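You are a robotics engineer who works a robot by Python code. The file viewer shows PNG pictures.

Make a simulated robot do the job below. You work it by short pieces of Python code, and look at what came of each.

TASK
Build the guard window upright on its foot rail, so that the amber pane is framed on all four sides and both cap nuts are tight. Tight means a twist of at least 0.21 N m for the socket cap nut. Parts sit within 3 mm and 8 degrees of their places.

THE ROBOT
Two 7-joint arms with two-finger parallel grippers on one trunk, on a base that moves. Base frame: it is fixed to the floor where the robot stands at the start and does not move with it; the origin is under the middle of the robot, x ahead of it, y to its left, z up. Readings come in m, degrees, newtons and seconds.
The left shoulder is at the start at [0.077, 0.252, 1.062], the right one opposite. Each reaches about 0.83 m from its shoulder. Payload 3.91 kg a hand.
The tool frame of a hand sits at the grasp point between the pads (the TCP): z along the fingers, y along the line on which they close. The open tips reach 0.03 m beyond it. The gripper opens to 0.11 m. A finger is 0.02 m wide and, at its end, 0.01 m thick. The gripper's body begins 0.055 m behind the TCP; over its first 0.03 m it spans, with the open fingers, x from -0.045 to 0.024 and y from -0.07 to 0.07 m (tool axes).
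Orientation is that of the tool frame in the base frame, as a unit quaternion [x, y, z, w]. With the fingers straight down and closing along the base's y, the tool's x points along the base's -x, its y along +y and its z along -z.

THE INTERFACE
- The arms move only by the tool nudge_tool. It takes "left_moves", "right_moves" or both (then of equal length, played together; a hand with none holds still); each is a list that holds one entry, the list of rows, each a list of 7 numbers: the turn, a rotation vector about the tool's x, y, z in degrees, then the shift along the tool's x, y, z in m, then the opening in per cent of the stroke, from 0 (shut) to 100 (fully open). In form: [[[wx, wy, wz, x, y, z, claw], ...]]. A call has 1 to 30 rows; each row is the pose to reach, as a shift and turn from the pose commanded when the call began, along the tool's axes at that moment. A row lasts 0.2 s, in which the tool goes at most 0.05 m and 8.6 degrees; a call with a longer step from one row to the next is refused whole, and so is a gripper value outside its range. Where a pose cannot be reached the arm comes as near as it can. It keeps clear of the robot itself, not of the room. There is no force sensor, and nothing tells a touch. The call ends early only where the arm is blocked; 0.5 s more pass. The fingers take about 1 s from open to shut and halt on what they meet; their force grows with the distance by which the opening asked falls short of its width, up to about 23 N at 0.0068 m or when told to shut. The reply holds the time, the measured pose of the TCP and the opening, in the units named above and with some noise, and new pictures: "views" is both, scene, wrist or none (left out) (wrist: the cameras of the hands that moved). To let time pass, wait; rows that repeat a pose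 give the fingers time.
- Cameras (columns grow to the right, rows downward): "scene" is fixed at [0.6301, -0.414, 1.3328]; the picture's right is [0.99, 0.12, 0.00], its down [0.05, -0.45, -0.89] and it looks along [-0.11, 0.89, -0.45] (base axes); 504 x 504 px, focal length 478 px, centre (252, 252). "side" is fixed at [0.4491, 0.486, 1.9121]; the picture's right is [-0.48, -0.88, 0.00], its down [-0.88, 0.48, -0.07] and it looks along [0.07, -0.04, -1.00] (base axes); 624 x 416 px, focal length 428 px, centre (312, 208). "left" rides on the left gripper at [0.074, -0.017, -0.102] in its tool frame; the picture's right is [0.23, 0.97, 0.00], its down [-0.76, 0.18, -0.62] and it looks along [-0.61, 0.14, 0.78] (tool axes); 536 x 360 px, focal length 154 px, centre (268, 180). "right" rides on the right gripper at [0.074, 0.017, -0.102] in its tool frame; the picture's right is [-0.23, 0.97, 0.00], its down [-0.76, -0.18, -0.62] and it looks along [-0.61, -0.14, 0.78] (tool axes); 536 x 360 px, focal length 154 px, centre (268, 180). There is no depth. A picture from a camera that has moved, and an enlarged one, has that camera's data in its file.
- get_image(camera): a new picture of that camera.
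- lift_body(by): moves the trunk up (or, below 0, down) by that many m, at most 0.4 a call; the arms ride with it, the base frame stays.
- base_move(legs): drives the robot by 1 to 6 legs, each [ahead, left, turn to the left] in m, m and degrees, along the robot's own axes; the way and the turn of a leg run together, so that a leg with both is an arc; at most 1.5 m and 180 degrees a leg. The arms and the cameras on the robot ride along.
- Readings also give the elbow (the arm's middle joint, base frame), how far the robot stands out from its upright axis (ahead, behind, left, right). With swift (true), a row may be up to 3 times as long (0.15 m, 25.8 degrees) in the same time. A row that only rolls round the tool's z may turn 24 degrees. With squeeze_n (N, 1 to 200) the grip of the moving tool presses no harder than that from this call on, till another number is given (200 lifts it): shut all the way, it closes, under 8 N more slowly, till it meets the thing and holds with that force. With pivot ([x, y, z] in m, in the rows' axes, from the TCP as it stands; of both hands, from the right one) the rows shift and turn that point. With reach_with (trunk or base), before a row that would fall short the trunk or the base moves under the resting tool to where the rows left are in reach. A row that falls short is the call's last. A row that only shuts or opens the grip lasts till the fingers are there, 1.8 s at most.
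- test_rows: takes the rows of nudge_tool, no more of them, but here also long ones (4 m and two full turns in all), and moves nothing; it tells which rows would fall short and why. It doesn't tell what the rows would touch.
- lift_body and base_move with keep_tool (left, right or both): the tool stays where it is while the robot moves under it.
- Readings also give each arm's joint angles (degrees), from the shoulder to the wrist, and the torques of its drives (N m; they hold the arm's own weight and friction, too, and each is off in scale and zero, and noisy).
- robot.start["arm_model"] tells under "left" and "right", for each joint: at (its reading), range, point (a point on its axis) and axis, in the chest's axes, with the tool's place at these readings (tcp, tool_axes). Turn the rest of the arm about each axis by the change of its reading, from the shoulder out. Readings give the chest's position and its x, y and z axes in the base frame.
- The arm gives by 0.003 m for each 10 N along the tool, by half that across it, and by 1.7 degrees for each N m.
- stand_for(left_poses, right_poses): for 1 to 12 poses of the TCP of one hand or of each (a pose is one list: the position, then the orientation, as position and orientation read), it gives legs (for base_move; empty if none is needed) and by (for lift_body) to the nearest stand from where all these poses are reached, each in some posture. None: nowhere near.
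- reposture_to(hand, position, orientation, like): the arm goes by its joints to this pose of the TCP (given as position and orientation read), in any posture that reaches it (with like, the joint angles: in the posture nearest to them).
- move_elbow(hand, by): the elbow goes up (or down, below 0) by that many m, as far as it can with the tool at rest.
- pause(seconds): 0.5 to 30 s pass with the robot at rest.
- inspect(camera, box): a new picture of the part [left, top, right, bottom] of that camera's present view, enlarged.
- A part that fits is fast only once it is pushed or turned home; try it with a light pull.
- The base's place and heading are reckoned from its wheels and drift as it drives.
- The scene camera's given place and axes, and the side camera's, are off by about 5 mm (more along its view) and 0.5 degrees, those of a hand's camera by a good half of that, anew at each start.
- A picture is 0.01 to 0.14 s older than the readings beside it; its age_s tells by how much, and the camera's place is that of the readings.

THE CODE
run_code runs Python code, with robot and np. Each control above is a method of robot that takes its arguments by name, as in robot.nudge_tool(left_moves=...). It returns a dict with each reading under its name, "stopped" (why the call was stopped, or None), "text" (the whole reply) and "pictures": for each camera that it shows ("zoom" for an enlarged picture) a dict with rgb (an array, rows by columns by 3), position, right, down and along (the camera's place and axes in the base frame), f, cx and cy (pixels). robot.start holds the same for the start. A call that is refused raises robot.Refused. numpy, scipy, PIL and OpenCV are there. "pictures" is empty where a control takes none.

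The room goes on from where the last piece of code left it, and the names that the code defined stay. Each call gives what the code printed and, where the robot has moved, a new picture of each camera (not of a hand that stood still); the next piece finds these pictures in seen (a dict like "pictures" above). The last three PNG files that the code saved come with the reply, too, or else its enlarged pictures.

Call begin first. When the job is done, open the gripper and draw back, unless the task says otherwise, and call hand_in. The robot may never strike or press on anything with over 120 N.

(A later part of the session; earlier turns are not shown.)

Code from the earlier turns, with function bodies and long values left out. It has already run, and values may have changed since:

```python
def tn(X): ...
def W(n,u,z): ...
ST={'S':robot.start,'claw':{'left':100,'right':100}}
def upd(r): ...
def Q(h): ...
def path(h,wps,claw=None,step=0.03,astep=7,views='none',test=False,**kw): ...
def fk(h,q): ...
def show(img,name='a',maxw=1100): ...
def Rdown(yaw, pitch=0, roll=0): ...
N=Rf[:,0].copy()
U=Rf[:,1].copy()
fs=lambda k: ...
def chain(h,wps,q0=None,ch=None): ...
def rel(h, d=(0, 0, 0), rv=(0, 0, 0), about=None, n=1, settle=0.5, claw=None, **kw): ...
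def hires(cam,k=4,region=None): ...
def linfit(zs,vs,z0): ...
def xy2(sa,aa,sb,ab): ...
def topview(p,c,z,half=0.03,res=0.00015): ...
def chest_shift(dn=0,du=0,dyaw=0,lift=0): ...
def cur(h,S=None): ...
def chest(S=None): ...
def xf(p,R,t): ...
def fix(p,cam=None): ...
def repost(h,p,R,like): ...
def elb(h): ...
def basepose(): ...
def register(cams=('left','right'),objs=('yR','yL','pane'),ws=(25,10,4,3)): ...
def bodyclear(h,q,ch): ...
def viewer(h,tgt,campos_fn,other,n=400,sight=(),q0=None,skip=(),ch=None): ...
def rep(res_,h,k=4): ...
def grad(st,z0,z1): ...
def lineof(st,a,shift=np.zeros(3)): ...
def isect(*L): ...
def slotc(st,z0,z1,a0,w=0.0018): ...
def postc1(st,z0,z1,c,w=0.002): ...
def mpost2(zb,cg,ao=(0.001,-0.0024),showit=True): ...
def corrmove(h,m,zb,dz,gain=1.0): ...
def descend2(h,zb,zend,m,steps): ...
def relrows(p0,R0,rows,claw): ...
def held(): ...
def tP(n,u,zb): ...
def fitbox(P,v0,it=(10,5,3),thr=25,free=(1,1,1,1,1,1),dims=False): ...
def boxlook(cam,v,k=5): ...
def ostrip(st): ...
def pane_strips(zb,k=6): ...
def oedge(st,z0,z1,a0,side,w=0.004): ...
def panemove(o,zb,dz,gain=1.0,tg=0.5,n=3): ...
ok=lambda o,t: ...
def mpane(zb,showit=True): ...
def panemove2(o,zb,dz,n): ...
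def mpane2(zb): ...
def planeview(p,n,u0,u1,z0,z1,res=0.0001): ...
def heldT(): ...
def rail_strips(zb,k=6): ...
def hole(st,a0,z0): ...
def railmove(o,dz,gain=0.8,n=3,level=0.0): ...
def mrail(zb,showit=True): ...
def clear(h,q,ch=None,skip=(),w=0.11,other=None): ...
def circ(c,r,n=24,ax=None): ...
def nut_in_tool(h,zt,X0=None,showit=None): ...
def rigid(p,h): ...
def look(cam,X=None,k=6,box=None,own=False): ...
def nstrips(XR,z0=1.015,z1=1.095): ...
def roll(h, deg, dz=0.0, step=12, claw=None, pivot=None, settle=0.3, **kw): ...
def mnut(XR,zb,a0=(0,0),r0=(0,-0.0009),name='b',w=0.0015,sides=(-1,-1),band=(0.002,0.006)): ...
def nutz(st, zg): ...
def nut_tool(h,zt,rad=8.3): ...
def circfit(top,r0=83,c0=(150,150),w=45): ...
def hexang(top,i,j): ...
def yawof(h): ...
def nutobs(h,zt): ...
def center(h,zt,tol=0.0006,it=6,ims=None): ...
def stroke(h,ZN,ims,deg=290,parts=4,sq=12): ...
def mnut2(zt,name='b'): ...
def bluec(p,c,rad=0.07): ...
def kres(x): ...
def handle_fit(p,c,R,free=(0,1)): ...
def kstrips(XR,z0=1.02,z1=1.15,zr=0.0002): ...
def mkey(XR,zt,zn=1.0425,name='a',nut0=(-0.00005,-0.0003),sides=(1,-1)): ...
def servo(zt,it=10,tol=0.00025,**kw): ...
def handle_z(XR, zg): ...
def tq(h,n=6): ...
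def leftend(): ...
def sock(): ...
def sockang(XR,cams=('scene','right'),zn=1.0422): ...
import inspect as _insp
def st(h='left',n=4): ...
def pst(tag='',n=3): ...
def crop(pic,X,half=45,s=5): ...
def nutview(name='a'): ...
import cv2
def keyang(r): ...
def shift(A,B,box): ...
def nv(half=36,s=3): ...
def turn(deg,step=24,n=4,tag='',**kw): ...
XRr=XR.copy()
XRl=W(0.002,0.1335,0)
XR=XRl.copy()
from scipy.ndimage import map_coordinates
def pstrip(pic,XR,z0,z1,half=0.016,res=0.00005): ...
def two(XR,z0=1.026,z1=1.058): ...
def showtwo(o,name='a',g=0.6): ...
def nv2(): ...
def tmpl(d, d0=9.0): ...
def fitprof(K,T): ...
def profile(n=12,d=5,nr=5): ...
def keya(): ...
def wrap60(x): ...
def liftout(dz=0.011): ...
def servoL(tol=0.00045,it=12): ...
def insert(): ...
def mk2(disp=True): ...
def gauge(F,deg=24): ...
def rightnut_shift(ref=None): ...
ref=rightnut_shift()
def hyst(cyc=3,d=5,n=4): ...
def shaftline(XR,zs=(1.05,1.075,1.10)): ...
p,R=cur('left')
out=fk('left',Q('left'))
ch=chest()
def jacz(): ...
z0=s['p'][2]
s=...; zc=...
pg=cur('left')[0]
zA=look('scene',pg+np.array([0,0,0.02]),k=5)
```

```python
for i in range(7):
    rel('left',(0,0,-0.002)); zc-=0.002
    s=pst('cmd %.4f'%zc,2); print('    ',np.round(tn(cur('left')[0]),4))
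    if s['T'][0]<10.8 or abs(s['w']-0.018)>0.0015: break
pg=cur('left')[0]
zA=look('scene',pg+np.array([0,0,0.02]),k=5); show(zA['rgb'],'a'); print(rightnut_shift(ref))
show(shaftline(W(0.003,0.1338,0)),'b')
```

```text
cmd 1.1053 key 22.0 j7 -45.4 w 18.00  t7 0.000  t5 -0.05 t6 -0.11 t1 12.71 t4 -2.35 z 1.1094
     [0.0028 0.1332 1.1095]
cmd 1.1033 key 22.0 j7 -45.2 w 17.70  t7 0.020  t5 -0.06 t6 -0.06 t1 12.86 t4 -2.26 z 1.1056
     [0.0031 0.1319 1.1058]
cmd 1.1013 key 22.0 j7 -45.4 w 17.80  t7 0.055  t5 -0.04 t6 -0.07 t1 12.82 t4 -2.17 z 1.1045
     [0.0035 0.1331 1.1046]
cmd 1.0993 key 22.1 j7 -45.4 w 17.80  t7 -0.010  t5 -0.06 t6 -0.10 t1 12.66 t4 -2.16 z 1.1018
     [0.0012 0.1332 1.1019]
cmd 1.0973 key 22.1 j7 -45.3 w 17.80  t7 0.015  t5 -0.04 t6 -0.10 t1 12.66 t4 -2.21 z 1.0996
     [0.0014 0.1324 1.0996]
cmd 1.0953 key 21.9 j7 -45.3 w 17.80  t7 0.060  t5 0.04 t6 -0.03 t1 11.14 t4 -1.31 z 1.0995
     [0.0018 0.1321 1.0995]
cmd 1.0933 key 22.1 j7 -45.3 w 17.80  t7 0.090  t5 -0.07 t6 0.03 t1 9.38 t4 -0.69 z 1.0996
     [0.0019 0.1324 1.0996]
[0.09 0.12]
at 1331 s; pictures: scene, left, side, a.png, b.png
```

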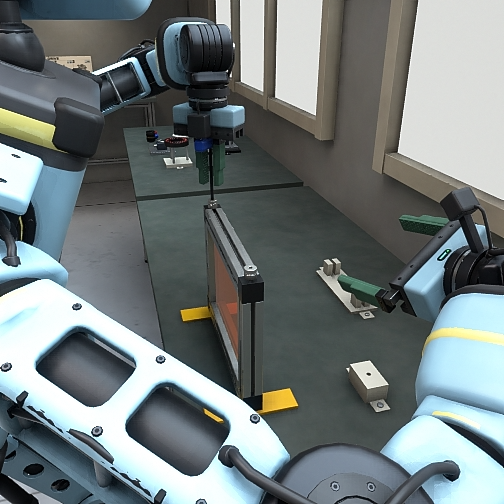

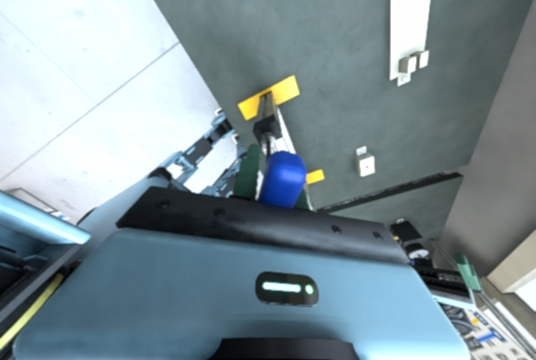

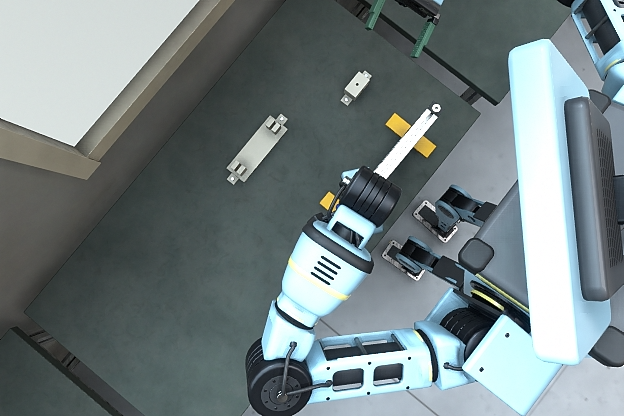

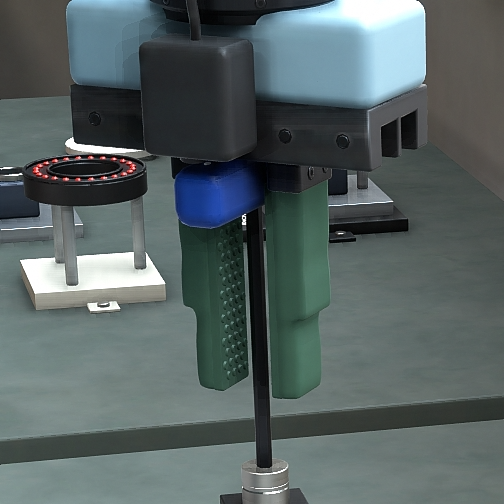

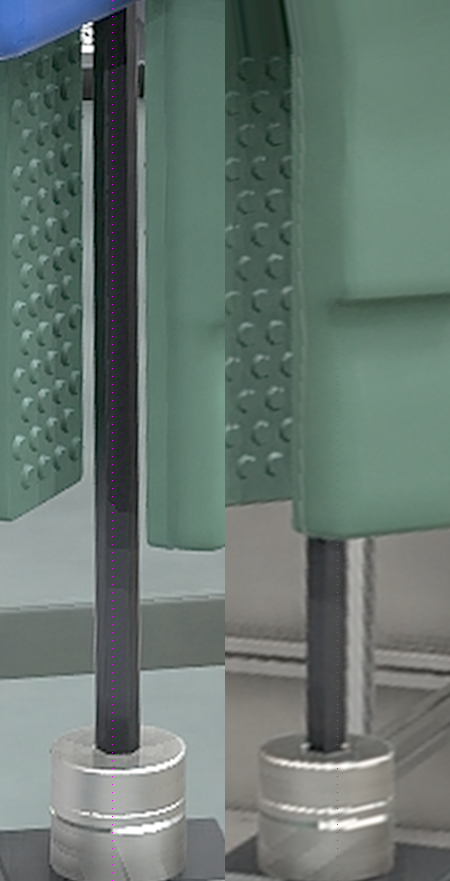

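```python
upd(robot.nudge_tool(left_moves=[[[0,0,0,0,0,0,0]]*3],squeeze_n=200)); pst('full',2)
ZPALM=1.0996
def push(dz):
    global zc
    k=int(np.ceil(abs(dz)/0.002-1e-9))
    r=upd(robot.nudge_tool(left_moves=[[[0,0,0,0,0,dz*(j+1)/k,0] for j in range(k)]])); zc-=dz
    if r['stopped'] or 'short' in r['text']: print('!!',r['stopped'],r['text'][:300])
    s=pst('over %.1f'%((ZPALM-zc)*1000),2); p,R=cur('left'); print('     ',np.round(tn(p),4),np.round(np.degrees([R[:,2]@N,R[:,2]@U]),2),np.round(s['T'],2))
    return r
hyst(2,5,3)
for i in range(2):
    r=push(0.004)
    if r['stopped']: break
print(rightnut_shift(ref))
hyst(2,5,3)
show(shaftline(W(0.003,0.1338,0)),'b')
```

```text
full key 22.1 j7 -45.2 w 17.30  t7 0.070  t5 -0.15 t6 0.18 t1 8.65 t4 -0.66 z 1.0996
t1 9.6 t4 -1.0 z 1.0996 cw [-0.047 -0.067] ccw [0.093 0.08 ] imm [-0.1, -0.06] [0.13, 0.1] half diff 0.072
over 10.3 key 21.9 j7 -45.4 w 17.30  t7 -0.005  t5 -0.41 t6 -0.12 t1 6.32 t4 0.12 z 1.0996
      [0.0019 0.1323 1.0996] [ 0.17 -0.19] [ 6.32 -1.38  0.38  0.12 -0.4  -0.12 -0.  ]
over 14.3 key 22.0 j7 -45.3 w 17.30  t7 0.050  t5 0.02 t6 -0.06 t1 3.10 t4 1.83 z 1.0996
      [0.0018 0.1322 1.0996] [ 0.39 -0.13] [ 3.1  -1.38 -2.36  1.83  0.02 -0.06  0.05]
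[0.09 0.13]
t1 2.9 t4 2.0 z 1.0996 cw [-0.107 -0.173] ccw [0.2   0.177] imm [-0.1, -0.16] [0.24, 0.23] half diff 0.164
at 1354 s; pictures: scene, side, b.png
```

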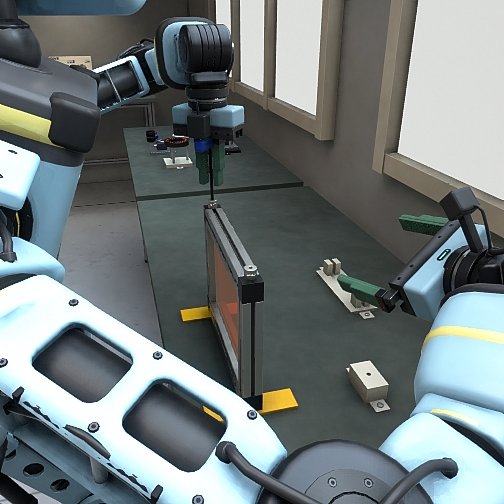

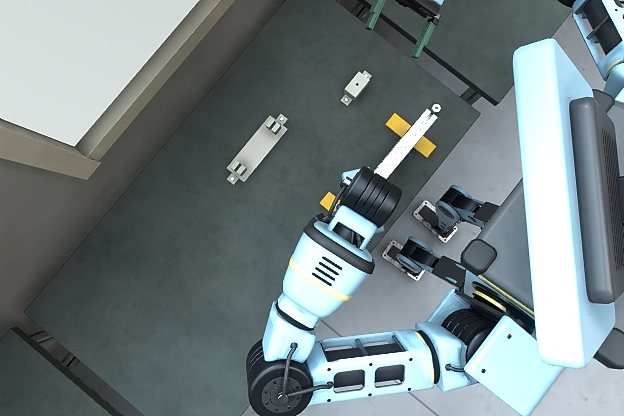

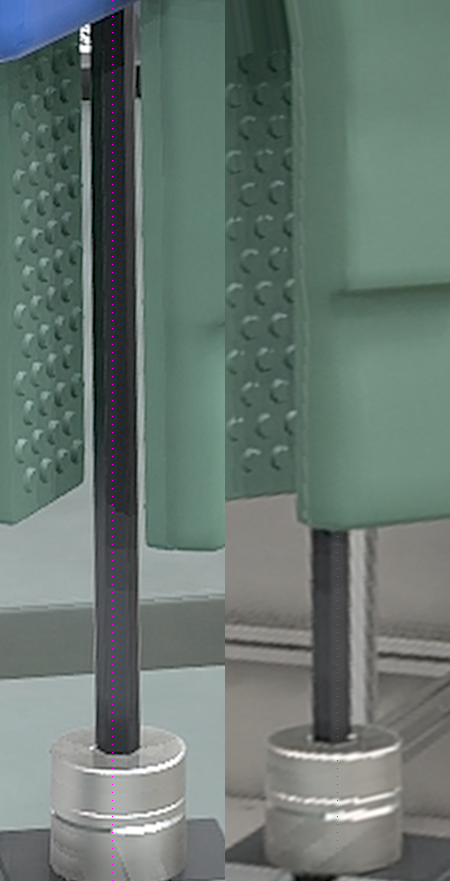

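```python
r=push(0.004)
LOG=[]
def cwsteps(nst,d=5,stop=0.34,nr=3):
    for i in range(nst):
        if Q('left')[6]<-160: print('j7 end'); break
        r=upd(robot.nudge_tool(left_moves=[[[0,0,d,0,0,0,0]]])); 
        if r['stopped']: print('!!',r['stopped']); break
        upd(robot.pause(seconds=0.5)); s=st('left',nr); p,R=cur('left')
        tw=-(s['T'][6]-0.022); LOG.append((keya(),tw))
        print('%3d key %4.1f twist %.3f (imm %.2f) w %.1f t1 %.1f t5 %.2f t6 %.2f'%(d*(i+1),keya(),tw,-(r['left_joint torques'][6]-0.022),s['w']*1000,s['T'][0],s['T'][4],s['T'][5]),np.round(tn(p),4))
        if tw>stop or s['w']>0.020: break
cwsteps(12)
print(rightnut_shift(ref)); showtwo(two(XR))
```

```text
over 18.3 key 22.5 j7 -45.0 w 17.30  t7 -0.130  t5 0.43 t6 0.70 t1 -0.10 t4 3.50 z 1.0996
      [0.0018 0.1323 1.0996] [0.94 0.02] [-0.1  -2.82 -4.54  3.5   0.43  0.7  -0.13]
  5 key 17.8 twist 0.209 (imm 0.28) w 17.3 t1 -0.2 t5 0.37 t6 0.59 [0.0021 0.1321 1.0996]
 10 key 12.5 twist 0.222 (imm 0.23) w 17.3 t1 -0.1 t5 0.30 t6 0.63 [0.0018 0.1322 1.0996]
 15 key  7.5 twist 0.239 (imm 0.27) w 17.3 t1 -0.2 t5 0.26 t6 0.21 [0.0021 0.1327 1.0996]
 20 key  2.8 twist 0.245 (imm 0.34) w 17.3 t1 -0.2 t5 0.45 t6 0.60 [0.0017 0.1325 1.0996]
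 25 key 57.6 twist 0.232 (imm 0.28) w 17.3 t1 0.1 t5 0.06 t6 0.93 [0.0022 0.1324 1.0996]
 30 key 52.4 twist 0.195 (imm 0.29) w 17.3 t1 -0.2 t5 0.35 t6 0.81 [0.0019 0.1323 1.0996]
 35 key 47.4 twist 0.282 (imm 0.36) w 17.3 t1 0.3 t5 -0.15 t6 0.40 [0.0021 0.1324 1.0996]
 40 key 42.5 twist 0.259 (imm 0.37) w 17.3 t1 0.3 t5 -0.32 t6 0.35 [0.002  0.1324 1.0996]
 45 key 37.5 twist 0.229 (imm 0.29) w 17.3 t1 0.4 t5 -0.30 t6 0.44 [0.002  0.1325 1.0996]
 50 key 32.5 twist 0.142 (imm 0.15) w 17.3 t1 0.1 t5 -0.36 t6 0.40 [0.0021 0.1327 1.0996]
 55 key 27.1 twist 0.109 (imm 0.26) w 17.3 t1 0.5 t5 -0.31 t6 0.40 [0.0022 0.1327 1.0996]
 60 key 22.3 twist 0.139 (imm 0.19) w 17.3 t1 0.3 t5 -0.03 t6 0.84 [0.0022 0.1325 1.0996]
[0.08 0.21]
at 1387 s; pictures: scene, left, side, a.png
```

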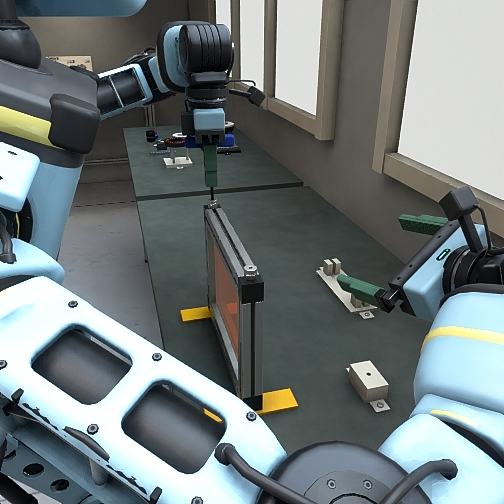

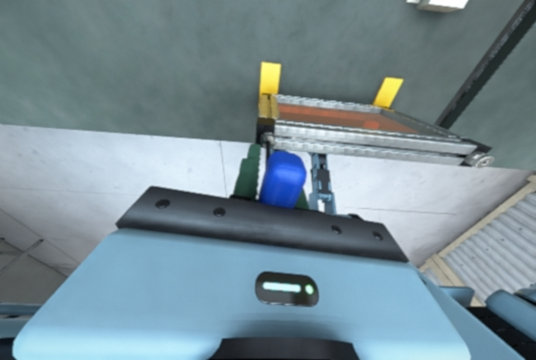

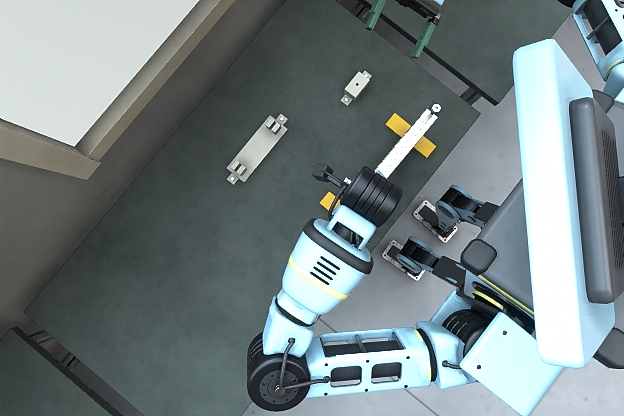

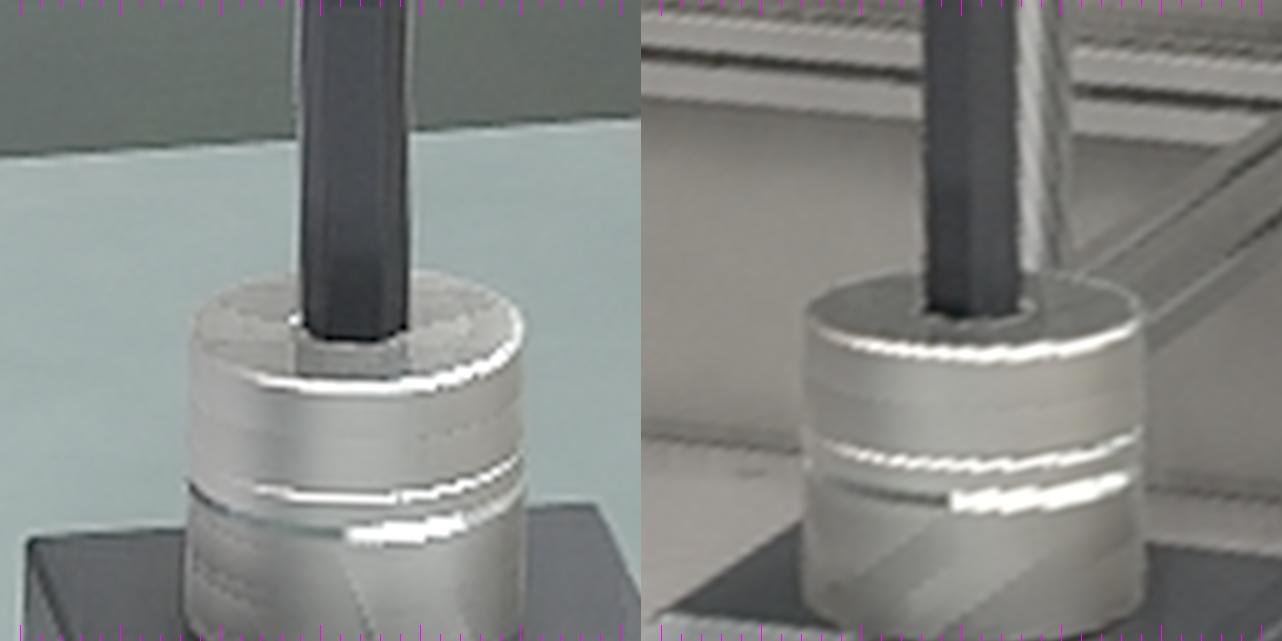

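```python
push(-0.008); push(-0.008)
cwsteps(3,5.3)
push(-0.003)
liftout(0.012)
a,img=sockang(XR); print(a,keya())
print(tn(cur('left')[0]))
showtwo(two(XR))
```

```text
over 10.3 key 22.3 j7 -104.1 w 17.30  t7 -0.050  t5 0.49 t6 0.32 t1 5.41 t4 1.26 z 1.0996
      [0.0022 0.1325 1.0996] [ 0.58 -0.04] [ 5.4  -1.98 -0.32  1.26  0.49  0.32 -0.05]
over 2.3 key 21.9 j7 -104.4 w 17.30  t7 0.040  t5 -0.06 t6 0.03 t1 12.51 t4 -1.94 z 1.1010
      [0.0025 0.133  1.1009] [ 0.19 -0.17] [12.51 -1.04  5.42 -1.94 -0.06  0.02  0.04]
  5 key 16.7 twist -0.028 (imm 0.05) w 17.3 t1 12.6 t5 -0.08 t6 0.01 [0.0024 0.133  1.101 ]
 10 key 11.6 twist 0.015 (imm 0.08) w 17.3 t1 12.6 t5 -0.17 t6 0.08 [0.0024 0.1329 1.101 ]
 15 key  6.4 twist 0.005 (imm 0.09) w 17.3 t1 12.3 t5 0.26 t6 -0.13 [0.0022 0.133  1.101 ]
over -0.7 key  6.0 j7 -120.0 w 17.30  t7 0.020  t5 -0.10 t6 -0.01 t1 14.50 t4 -2.68 z 1.1012
      [0.0025 0.1319 1.101 ] [ 0.11 -0.04] [14.5  -0.82  6.91 -2.68 -0.1  -0.02  0.02]
[np.float64(1.0), np.float64(32.99999999999997)] 5.836464498649406
[0.001  0.133  1.1123]
at 1405 s; pictures: scene, left, side, a.png
```

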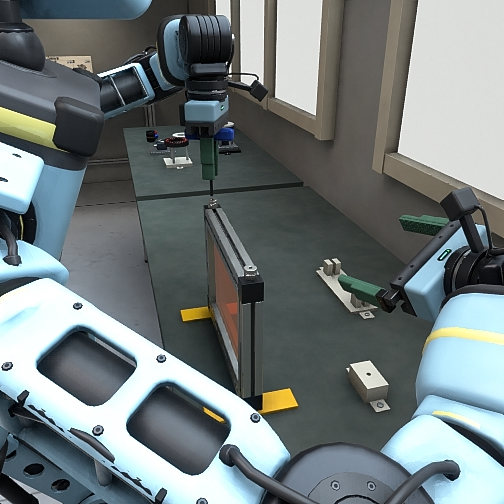

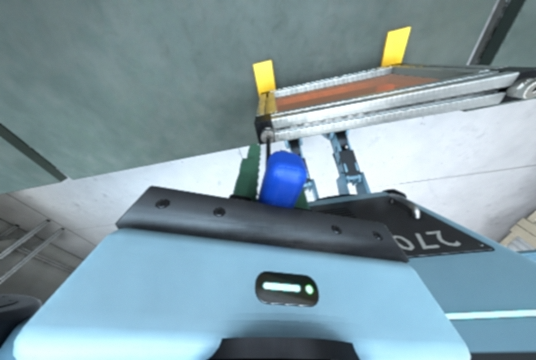

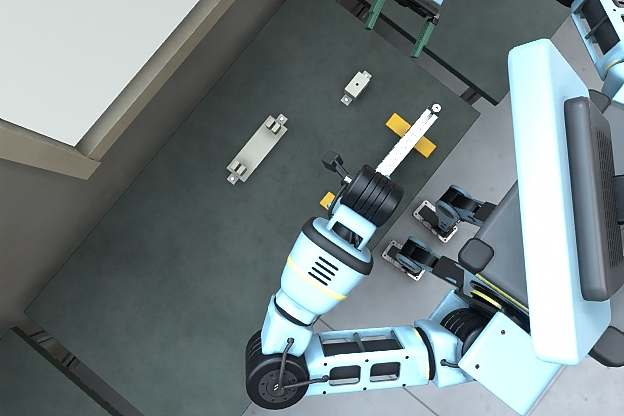

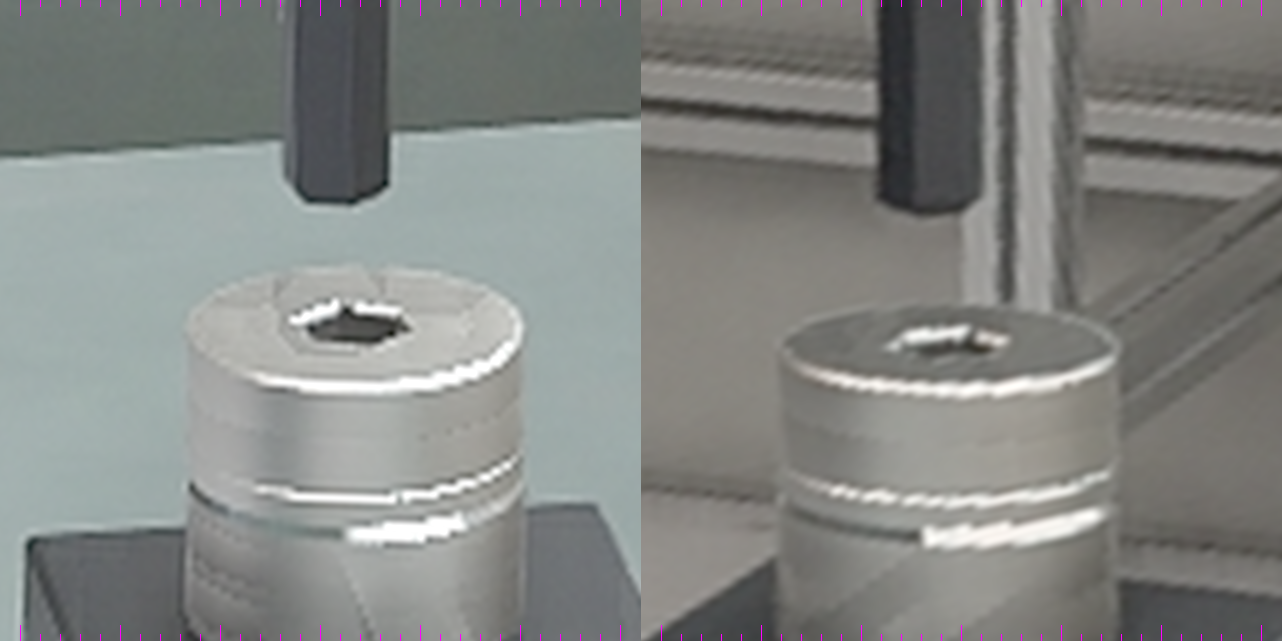

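```python
LK=0.0632
rel('left',(0,0,0.025),n=2)
roll('left',-150); upd(robot.pause(seconds=0.5)); print(yawof('left'),Q('left'))
wps=[(W(0.002,0.0,1.14),Rdown(-30)),(W(0.0028,-0.1365,1.135),Rdown(-6))]
chain('left',wps); print(path('left',wps,test=True))
```

```text
125.96551059438703 [144.3  48.4 -94.  127.  118.2 -92.8  23.5]
[143.  24. -93. 116. 119. -87.  60.] minmargin 18 err 0.0000 elb [-0.03  0.31  1.33] wr [ 0.   -0.    1.33]
[143.   0. -92.  96. 119. -85.  87.] minmargin 23 err 0.0000 elb [-0.01  0.17  1.34] wr [ 0.   -0.14  1.33]
every row is in reach
at 1410 s; pictures: scene, left, side
```

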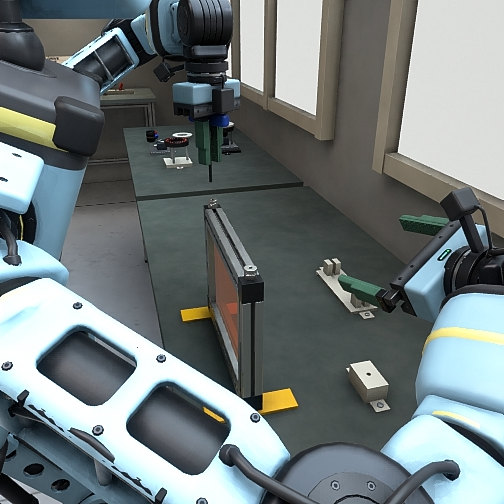

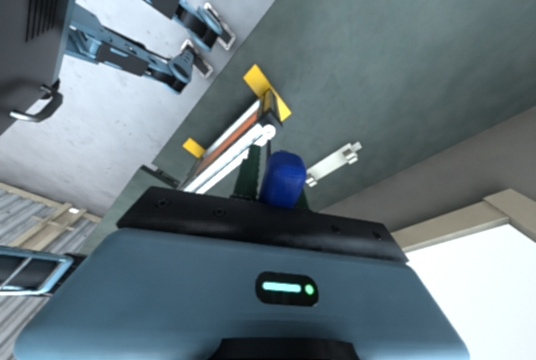

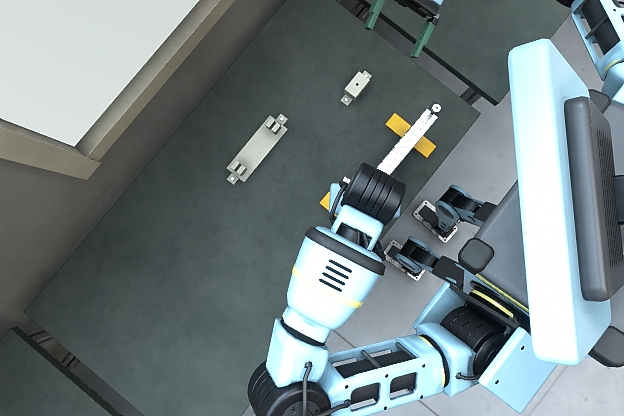

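```python
Xn=XRr+np.array([0,0,1.042]); sideR0=crop(look('side',Xn,k=6),Xn,50,4)
path('left',wps,claw=0); upd(robot.pause(seconds=0.5))
XR=XRr.copy()
p=tn(cur('left')[0]); rel('left',(0,0,1.1105-p[2]),n=3)
p=tn(cur('left')[0]); zt=p[2]-LK; print(p,zt,keya(),elb('left'))
servo(zt,nut0=(0,-0.0012),it=8,tol=0.0004)
print(sockang(XR)[0])
```

```text
[ 0.0023 -0.1352  1.1094] 1.0461999999999998 24.22520360629008 [-0.0158  0.1688  1.354 ]
nut 0.18(17.1) key 0.26(5.5) | nut -2.07(16.9) key -0.66(5.5) off [0.4786 1.4728]
nut 0.16(17.1) key 0.22(5.5) | nut -2.08(16.9) key -1.67(5.5) off [0.1692 0.4043]
nut 0.16(17.1) key 0.26(5.5) | nut -2.09(16.9) key -1.58(5.5) off [0.2329 0.4775]
nut 0.16(17.1) key 0.26(5.5) | nut -2.08(16.9) key -1.57(5.5) off [0.226 0.479]
nut 0.16(17.1) key 0.25(5.5) | nut -2.08(16.9) key -1.60(5.5) off [0.2141 0.4526]
nut 0.16(17.1) key 0.25(5.5) | nut -2.08(16.9) key -1.60(5.5) off [0.2122 0.4591]
nut 0.16(17.1) key 0.26(5.5) | nut -2.09(16.9) key -2.50(5.5) off [-0.0447 -0.5234]
nut 0.17(17.1) key 0.26(5.5) | nut -2.08(16.9) key -2.45(5.5) off [-0.0309 -0.4738]
[np.float64(23.999999999999986), np.float64(23.999999999999986)]
at 1421 s; pictures: scene, left, side, a.png
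```

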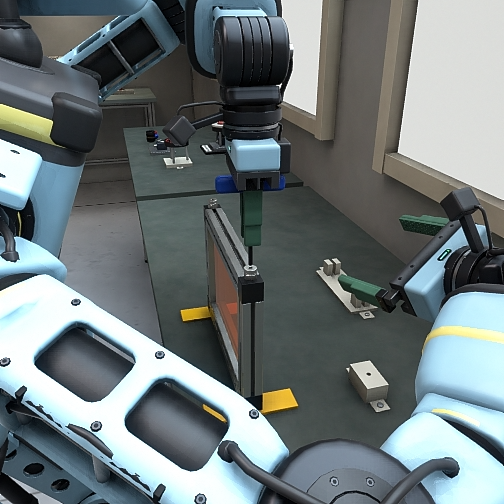

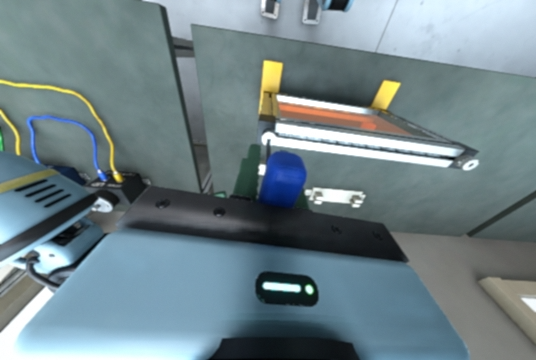

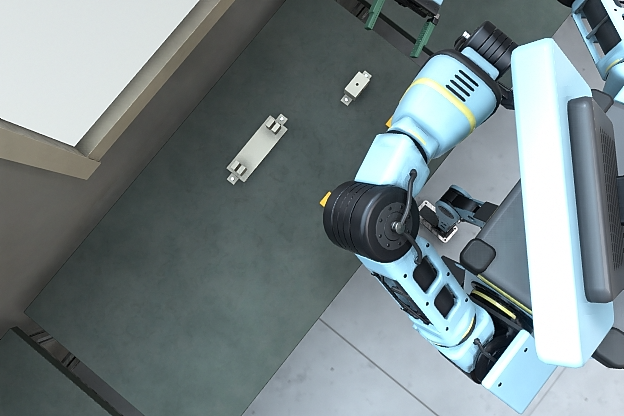

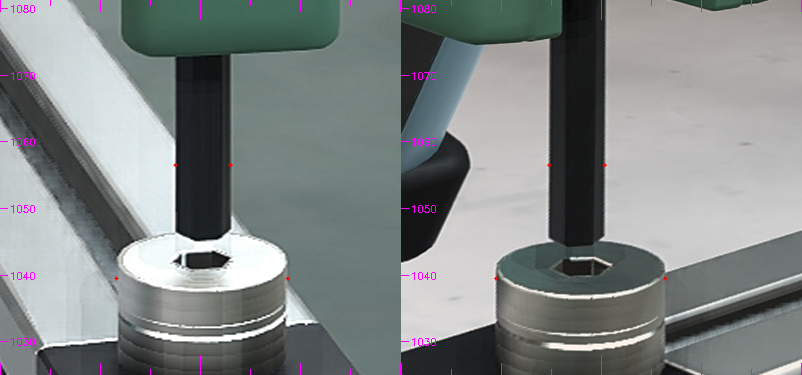

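```python
s0=st('left',3); print(np.round(jacz(),3), s0['T'])
zc=s0['p'][2]
for i in range(8):
    z=tn(cur('left')[0])[2]; dz=0.002 if z>1.1035 else 0.001
    rel('left',(0,0,-dz)); zc-=dz; s=st('left',2); d=s['T']-s0['T']
    print('cmd %.4f z %.4f'%(zc,s['p'][2]),np.round(d,2))
    if d[0]<-0.7 and d[3]>0.4: break
XnL=XRl+np.array([0,0,1.036])
def leftnut_shift(ref=None):
    g=crop(look('scene',XnL,k=6),XnL,90,1).astype(np.float32).mean(2)
    if ref is None: return g
    cc,w=shift(ref,g,(45,70,140,140)); return np.round(w/3.4,2)
refL=leftnut_shift()
show(nutview(),'a')
```

```text
[ 0.292  0.186  0.278 -0.168 -0.     0.001  0.   ] [15.6133  3.9067  6.9967 -5.08   -0.0467 -0.0467  0.0167]
cmd 1.1084 z 1.1072 [ 0.22 -0.28 -0.1  -0.04  0.01 -0.01 -0.02]
cmd 1.1064 z 1.1061 [ 0.29  0.11  0.   -0.1  -0.01 -0.   -0.01]
cmd 1.1044 z 1.1025 [-0.01  0.35 -0.11  0.08 -0.06 -0.19  0.  ]
cmd 1.1034 z 1.1023 [ 0.42  0.41 -0.32 -1.03 -0.56  0.04  0.04]
cmd 1.1024 z 1.1023 [ 0.34  0.37 -0.56 -1.08 -0.56  0.04  0.01]
cmd 1.1014 z 1.1008 [ 0.28  0.19 -0.43 -1.09 -0.71  0.15  0.01]
cmd 1.1004 z 1.1001 [-0.29  0.13 -1.21  0.49 -0.19 -0.51  0.02]
cmd 1.0994 z 1.1001 [-1.47 -0.8  -1.88  1.16 -0.11 -0.13  0.03]
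at 1438 s; pictures: scene, left, side, a.png
```

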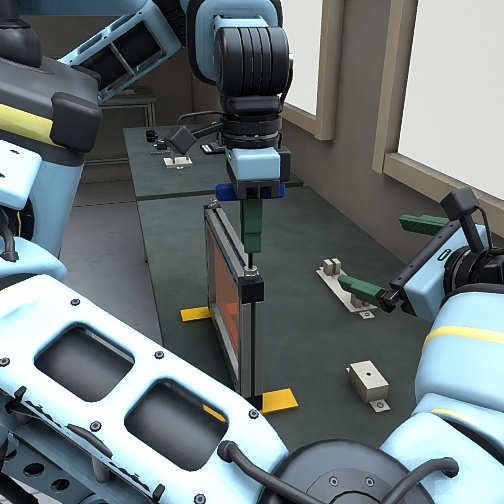

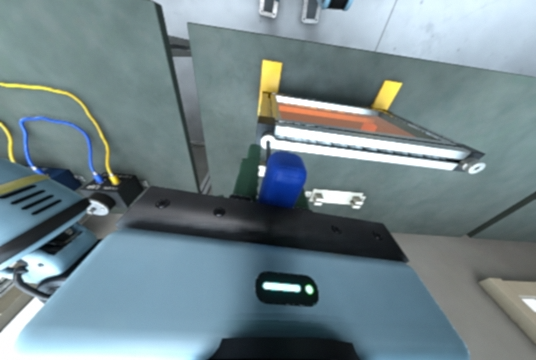

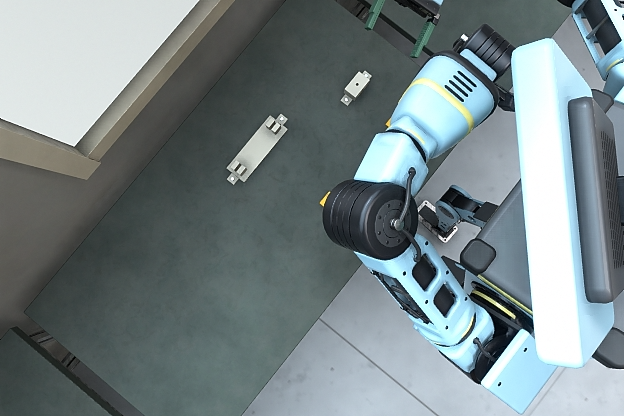

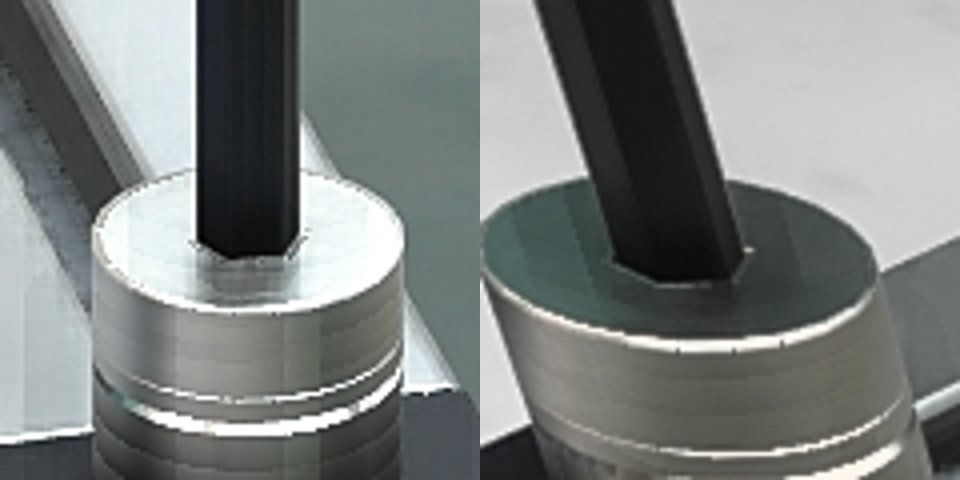

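```python
ZPALM=1.1001
for dz in (0.006,0.005,0.005):
    r=push(dz); print(leftnut_shift(refL))
    if r['stopped']: break
def nv(half=36,s=3):
    o=two(XR,1.037,1.047)
    return np.vstack([(255*(x[0][:,220:420]/255)**0.6).astype(np.uint8) if k==0 else (255*(x[0][:,180:380]/255)**0.6).astype(np.uint8) for k,x in enumerate(o)])
ims=[nv()]
for k in range(5):
    cwsteps(2,2,nr=4); ims.append(nv())
show(np.hstack(ims),'a',maxw=1400)
```

```text
over 6.7 key 24.3 j7 86.3 w 17.30  t7 0.080  t5 -0.20 t6 0.15 t1 9.73 t4 -1.04 z 1.1001
      [ 0.0031 -0.1374  1.1001] [0.47 0.  ] [ 9.73  0.92  2.08 -1.04 -0.2   0.16  0.08]
[-0.02  0.01]
over 11.7 key 24.1 j7 86.1 w 17.30  t7 0.050  t5 -0.22 t6 0.01 t1 7.12 t4 0.73 z 1.1000
      [ 0.003  -0.1374  1.1001] [0.36 0.03] [ 7.12 -0.2  -0.64  0.74 -0.22  0.01  0.05]
[-0.02  0.02]
over 16.7 key 24.1 j7 86.2 w 17.30  t7 0.110  t5 -0.18 t6 0.59 t1 3.60 t4 3.12 z 1.1000
      [ 0.0028 -0.1376  1.1   ] [0.47 0.  ] [ 3.6  -2.59 -2.92  3.12 -0.18  0.59  0.11]
[-0.03  0.02]
  2 key 22.7 twist 0.197 (imm 0.23) w 17.3 t1 2.8 t5 -0.31 t6 0.29 [ 0.003  -0.1374  1.1   ]
  4 key 20.6 twist 0.165 (imm 0.23) w 17.3 t1 3.0 t5 -0.33 t6 0.51 [ 0.003  -0.1377  1.1   ]
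  2 key 18.5 twist 0.202 (imm 0.26) w 17.3 t1 2.8 t5 -0.12 t6 0.67 [ 0.0031 -0.1376  1.1   ]
  4 key 16.7 twist 0.184 (imm 0.22) w 17.3 t1 3.0 t5 -0.47 t6 0.55 [ 0.0029 -0.1375  1.0999]
  2 key 14.4 twist 0.182 (imm 0.25) w 17.3 t1 3.1 t5 -0.61 t6 0.31 [ 0.0032 -0.1376  1.0999]
  4 key 12.5 twist 0.165 (imm 0.28) w 17.3 t1 3.2 t5 -0.41 t6 0.26 [ 0.0028 -0.1376  1.0999]
  2 key 10.4 twist 0.234 (imm 0.28) w 17.3 t1 3.3 t5 -0.63 t6 0.27 [ 0.0031 -0.1378  1.0999]
  4 key  8.7 twist 0.197 (imm 0.19) w 17.3 t1 3.9 t5 -0.58 t6 0.17 [ 0.0032 -0.1378  1.0999]
  2 key  6.6 twist 0.220 (imm 0.30) w 17.3 t1 3.3 t5 -0.77 t6 0.24 [ 0.0031 -0.1378  1.0999]
  4 key  4.5 twist 0.222 (imm 0.20) w 17.3 t1 3.7 t5 -0.47 t6 0.03 [ 0.0031 -0.1376  1.0999]
at 1474 s; pictures: scene, left, side, a.png
```

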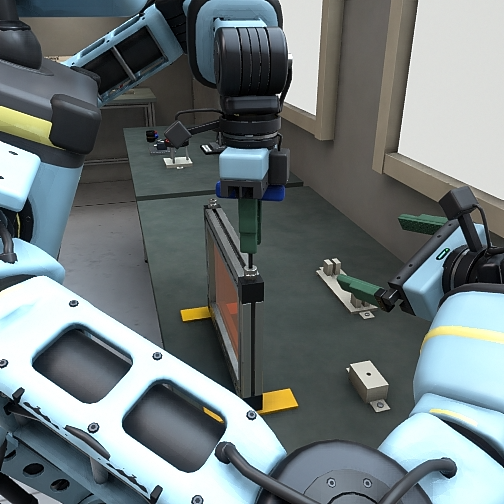

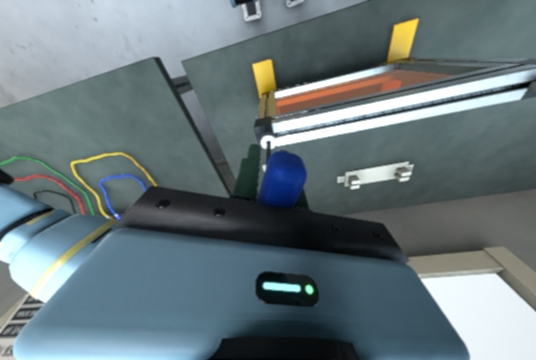

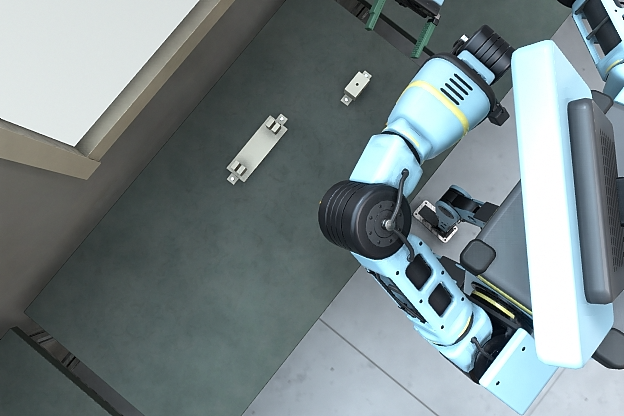

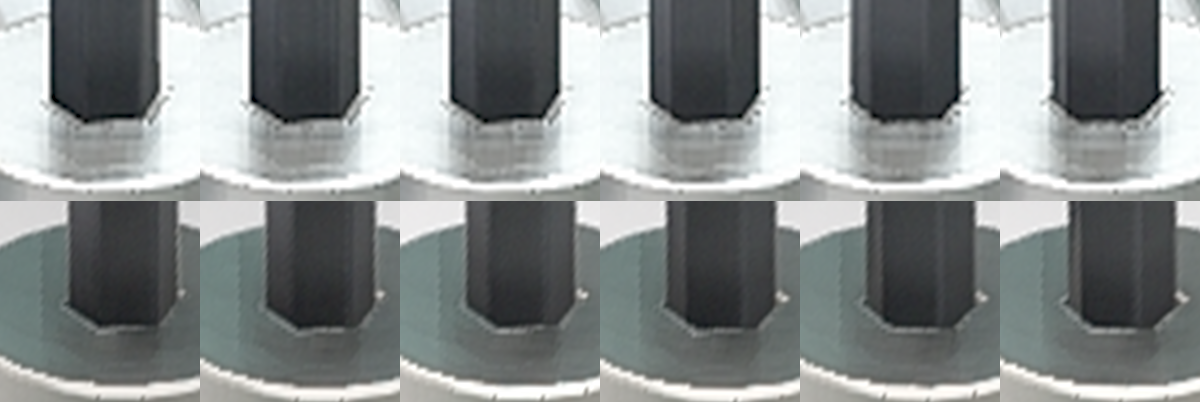

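```python
def rect(pic,X,half=0.0105,res=0.000025):
    a=np.arange(-half,half+1e-9,res)
    P=X[None,None,:]+a[None,:,None]*np.array([1.,0,0])-a[:,None,None]*np.array([0,1.,0])
    D=P-np.array(pic['position']); zz=D@np.array(pic['along'])
    c=pic['cx']+pic['f']*(D@np.array(pic['right']))/zz; r=pic['cy']+pic['f']*(D@np.array(pic['down']))/zz
    im=np.stack([map_coordinates(pic['rgb'][...,k].astype(float),[r-0.5,c-0.5],order=3,mode='nearest') for k in range(3)],-1)
    return np.clip(im,0,255)
Xn=XR+np.array([0,0,1.0422])
pr=look('right',Xn,k=6); ps=look('scene',Xn,k=6)
A=rect(pr,Xn,0.0125,0.00004); B=rect(ps,Xn,0.0125,0.00004)
show(np.hstack([(255*(A/255)**0.6),(255*(B/255)**2.0)]).astype(np.uint8),'a',maxw=1400)
print(A.shape)
```

```text
(626, 626, 3)
at 1474 s; pictures: a.png
```

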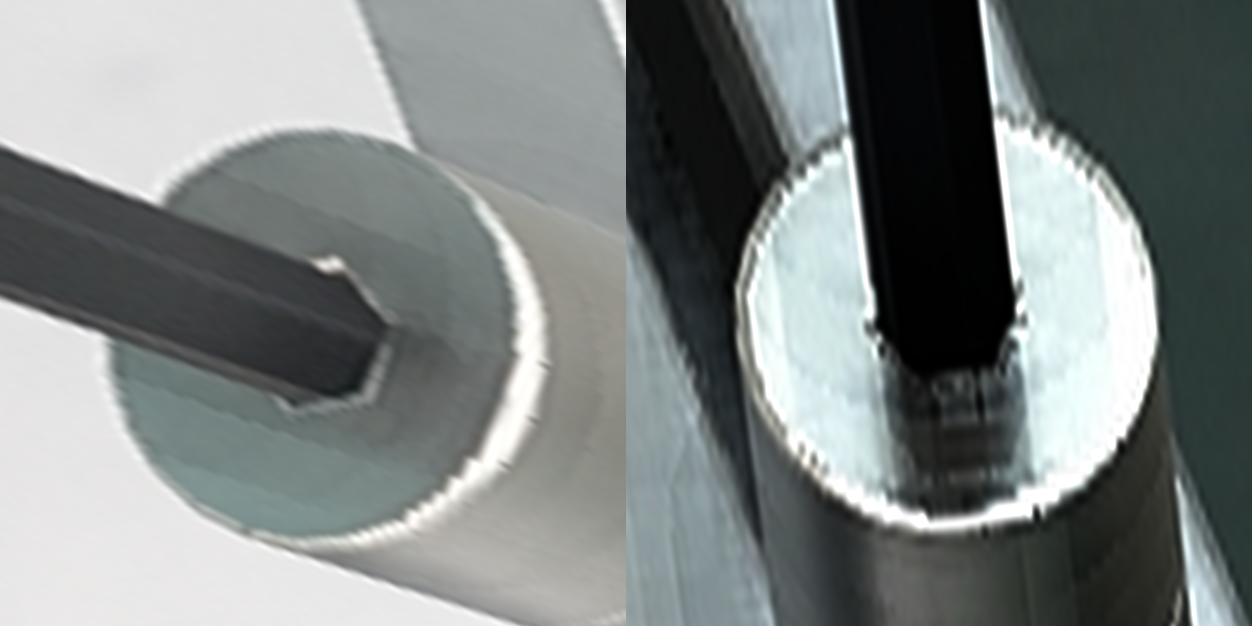

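```python
from scipy.ndimage import gaussian_filter
from scipy.optimize import minimize
def hexfit(disp=False,pic=None):
    Xn=XR+np.array([0,0,1.0422]); res=0.00004
    pic=pic or look('right',Xn,k=6)
    A=rect(pic,Xn,0.0125,res); g=np.log(A.mean(2)+5)
    rid=np.clip(gaussian_filter(g,2)-gaussian_filter(g,6),-0.1,0.12)
    C=np.array(pic['position'])-Xn; az=np.arctan2(C[1],C[0])
    # nut top centre from rim: dark disc
    gs=gaussian_filter(g,2); th=np.radians(np.arange(0,360,4.)); th=th[np.abs((th-az-np.pi+np.pi)%(2*np.pi)-np.pi)>0.6]
    def rim(v):
        f=lambda r: map_coordinates(gs,[v[1]-r*np.sin(th),v[0]+r*np.cos(th)],order=1)
        return -np.mean(np.clip(f(v[2]+4)-f(v[2]-4),-0.3,0.3))
    best=min(((rim((x,y,204)),x,y) for x in range(265,365,4) for y in range(265,365,4)))
    v=minimize(rim,[best[1],best[2],204],method='Nelder-Mead',options=dict(initial_simplex=np.array([best[1],best[2],204])+np.vstack([np.zeros(3),3*np.eye(3)]))).x
    def pts(p):
        cx,cy,ph,ap=p; out=[]
        for k in range(6):
            a=np.radians(ph+60*k); t=np.linspace(-0.5,0.5,21)*ap
            x=ap*np.cos(a)-t*np.sin(a); y=ap*np.sin(a)+t*np.cos(a)
            an=np.arctan2(y,x); m=np.abs((an-az+np.pi)%(2*np.pi)-np.pi)<np.radians(88)
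            out.append(np.c_[cx+x,cy-y][m])
        return np.vstack(out)
    def cost(p):
        P=pts(p); return -np.mean(map_coordinates(rid,[P[:,1],P[:,0]],order=1))+2e-4*((p[0]-v[0])**2+(p[1]-v[1])**2)*0.3
    c0=min((cost((v[0]+dx,v[1]+dy,ph,ap)),v[0]+dx,v[1]+dy,ph,ap) for ph in range(0,60,4) for ap in (63,66,69) for dx in (-3,0,3) for dy in (-3,0,3))
    x0=np.array(c0[1:],float)
    o=minimize(cost,x0,method='Nelder-Mead',options=dict(initial_simplex=x0+np.vstack([np.zeros(4),2*np.eye(4)])))
    im=(255*(A/255)**0.6).astype(np.uint8).copy()
    for x,y in pts(o.x)[::4]: cv2.circle(im,(int(x),int(y)),1,(255,0,0),-1)
    cx,cy=int(o.x[0]),int(o.x[1])
    return o.x[2]%60,-o.fun,o.x[3]*0.04,im[cy-100:cy+100,cx-100:cx+100]
for i in range(2):
    h=hexfit(); print(h[:3])
ims=[h[3]]
LOG2=[]
def cwtrack(nst,d=2,nr=6,stop=0.42):
    for i in range(nst):
        if Q('left')[6]<-160: print('j7 end'); break
        r=upd(robot.nudge_tool(left_moves=[[[0,0,d,0,0,0,0]]]))
        if r['stopped']: print('!!',r['stopped']); break
        upd(robot.pause(seconds=0.5)); s=st('left',nr); h=hexfit(); ims.append(h[3])
        tw=-(s['T'][6]-0.022); F=(15.7-s['T'][0])/0.292; LOG2.append((keya(),h[0],tw,F))
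        print('key %4.1f socket %4.1f (%.3f %.2f) twist %.3f F %.0f w %.1f t5 %.2f t6 %.2f'%(keya(),h[0],h[1],h[2],tw,F,s['w']*1000,s['T'][4],s['T'][5]))
        if tw>stop or s['w']>0.020: break
cwtrack(6,3)
show(np.hstack(ims),'a',maxw=1400)
```

```text
(np.float64(37.198982985680374), np.float64(0.11262891911696694), np.float64(2.8013988639657295))
(np.float64(37.62924793756014), np.float64(0.11320591245401264), np.float64(2.778226766792514))
key  1.9 socket 36.9 (0.110 2.79) twist 0.214 F 40 w 17.3 t5 -0.72 t6 0.18
key 58.5 socket 33.8 (0.111 2.77) twist 0.204 F 39 w 17.3 t5 -0.62 t6 0.28
key 55.5 socket 32.6 (0.114 2.80) twist 0.165 F 40 w 17.3 t5 -0.36 t6 0.01
key 52.6 socket 31.4 (0.113 2.86) twist 0.197 F 40 w 17.3 t5 -0.34 t6 -0.02
key 49.5 socket 30.8 (0.106 2.80) twist 0.190 F 40 w 17.3 t5 -0.31 t6 0.03
key 46.6 socket 30.4 (0.105 2.78) twist 0.205 F 40 w 17.3 t5 -0.22 t6 0.01
at 1499 s; pictures: scene, left, side, a.png
```

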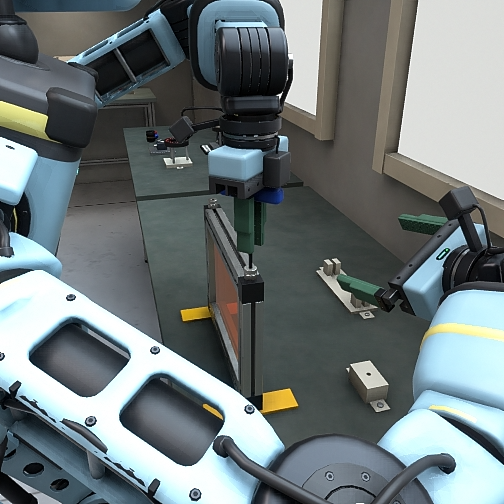

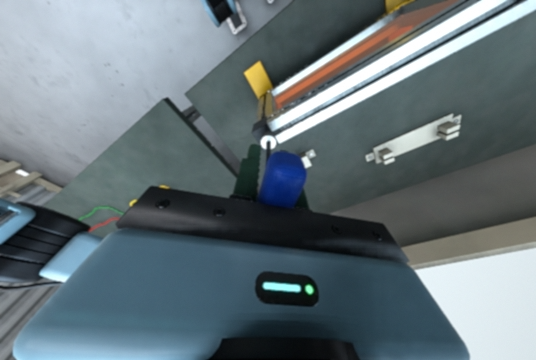

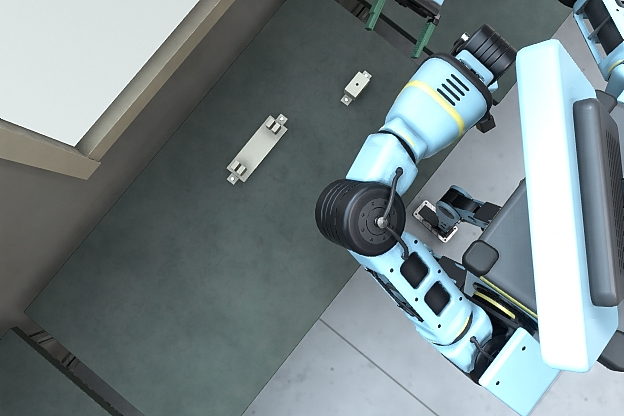

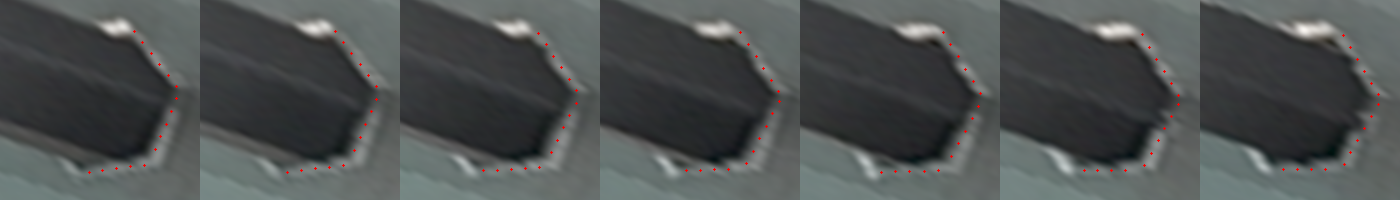

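```python
A0=np.degrees(np.arctan2(N[1],N[0])); print('bench angle',A0)
for dz in (0.004,0.003,0.003):
    r=push(dz); print(leftnut_shift(refL))
    if r['stopped']: break
ims=[]
if not r['stopped']:
    cwtrack(3,6,nr=3); cwtrack(12,3,nr=5)
print(leftnut_shift(refL))
show(np.hstack(ims[::3]),'a',maxw=1400)
```

```text
bench angle 21.989972970586916
over 20.7 key 46.4 j7 50.9 w 17.30  t7 -0.100  t5 -0.19 t6 0.26 t1 0.48 t4 4.86 z 1.0999
      [ 0.003  -0.1377  1.0999] [ 0.35 -0.09] [ 0.48 -3.75 -6.94  4.86 -0.19  0.26 -0.1 ]
[0.14 0.02]
over 23.7 key 46.5 j7 50.7 w 17.30  t7 -0.080  t5 -0.62 t6 0.55 t1 -0.74 t4 5.43 z 1.0999
      [ 0.003  -0.1378  1.0999] [ 0.29 -0.19] [-0.74 -4.19 -8.06  5.43 -0.62  0.55 -0.08]
[0.15 0.02]
STOPPED: stopped in row 2 (left hand): the arm was blocked; the commanded pose is now the measured one
!! stopped in row 2 (left hand): the arm was blocked; the commanded pose is now the measured one t: 1503.2
left_position: [0.5669, 0.1383, 1.1002]
left_orientation: [0.186, 0.982, 0.0, -0.001]
left_gripper_width: 0.0173
left_joint angles: [139.5, -0.3, -95.9, 98.8, 116.2, -80.7, 50.9]
left_joint torques: [15.73, 3.0, 6.95, -4.58, -0.5, 0.17, 0.05]
left_elbow: [0.4464, 0.4217, 1.3241]
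right_posi
over 26.7 key 46.6 j7 50.9 w 17.30  t7 0.020  t5 -0.38 t6 0.23 t1 15.64 t4 -4.74 z 1.1002
      [ 0.0055 -0.1389  1.1002] [-0.1   0.06] [15.64  2.77  7.25 -4.74 -0.38  0.23  0.02]
[0.37 0.13]
[0.37 0.12]
Traceback (most recent call last):
  File "code169", line 9, in <module>
    show(np.hstack(ims[::3]),'a',maxw=1400)
         ~~~~~~~~~^^^^^^^^^^
ValueError: need at least one array to concatenate
at 1504 s; pictures: scene, side, 4479_zoom.png, 4484_zoom.png, 4486_zoom.png
```

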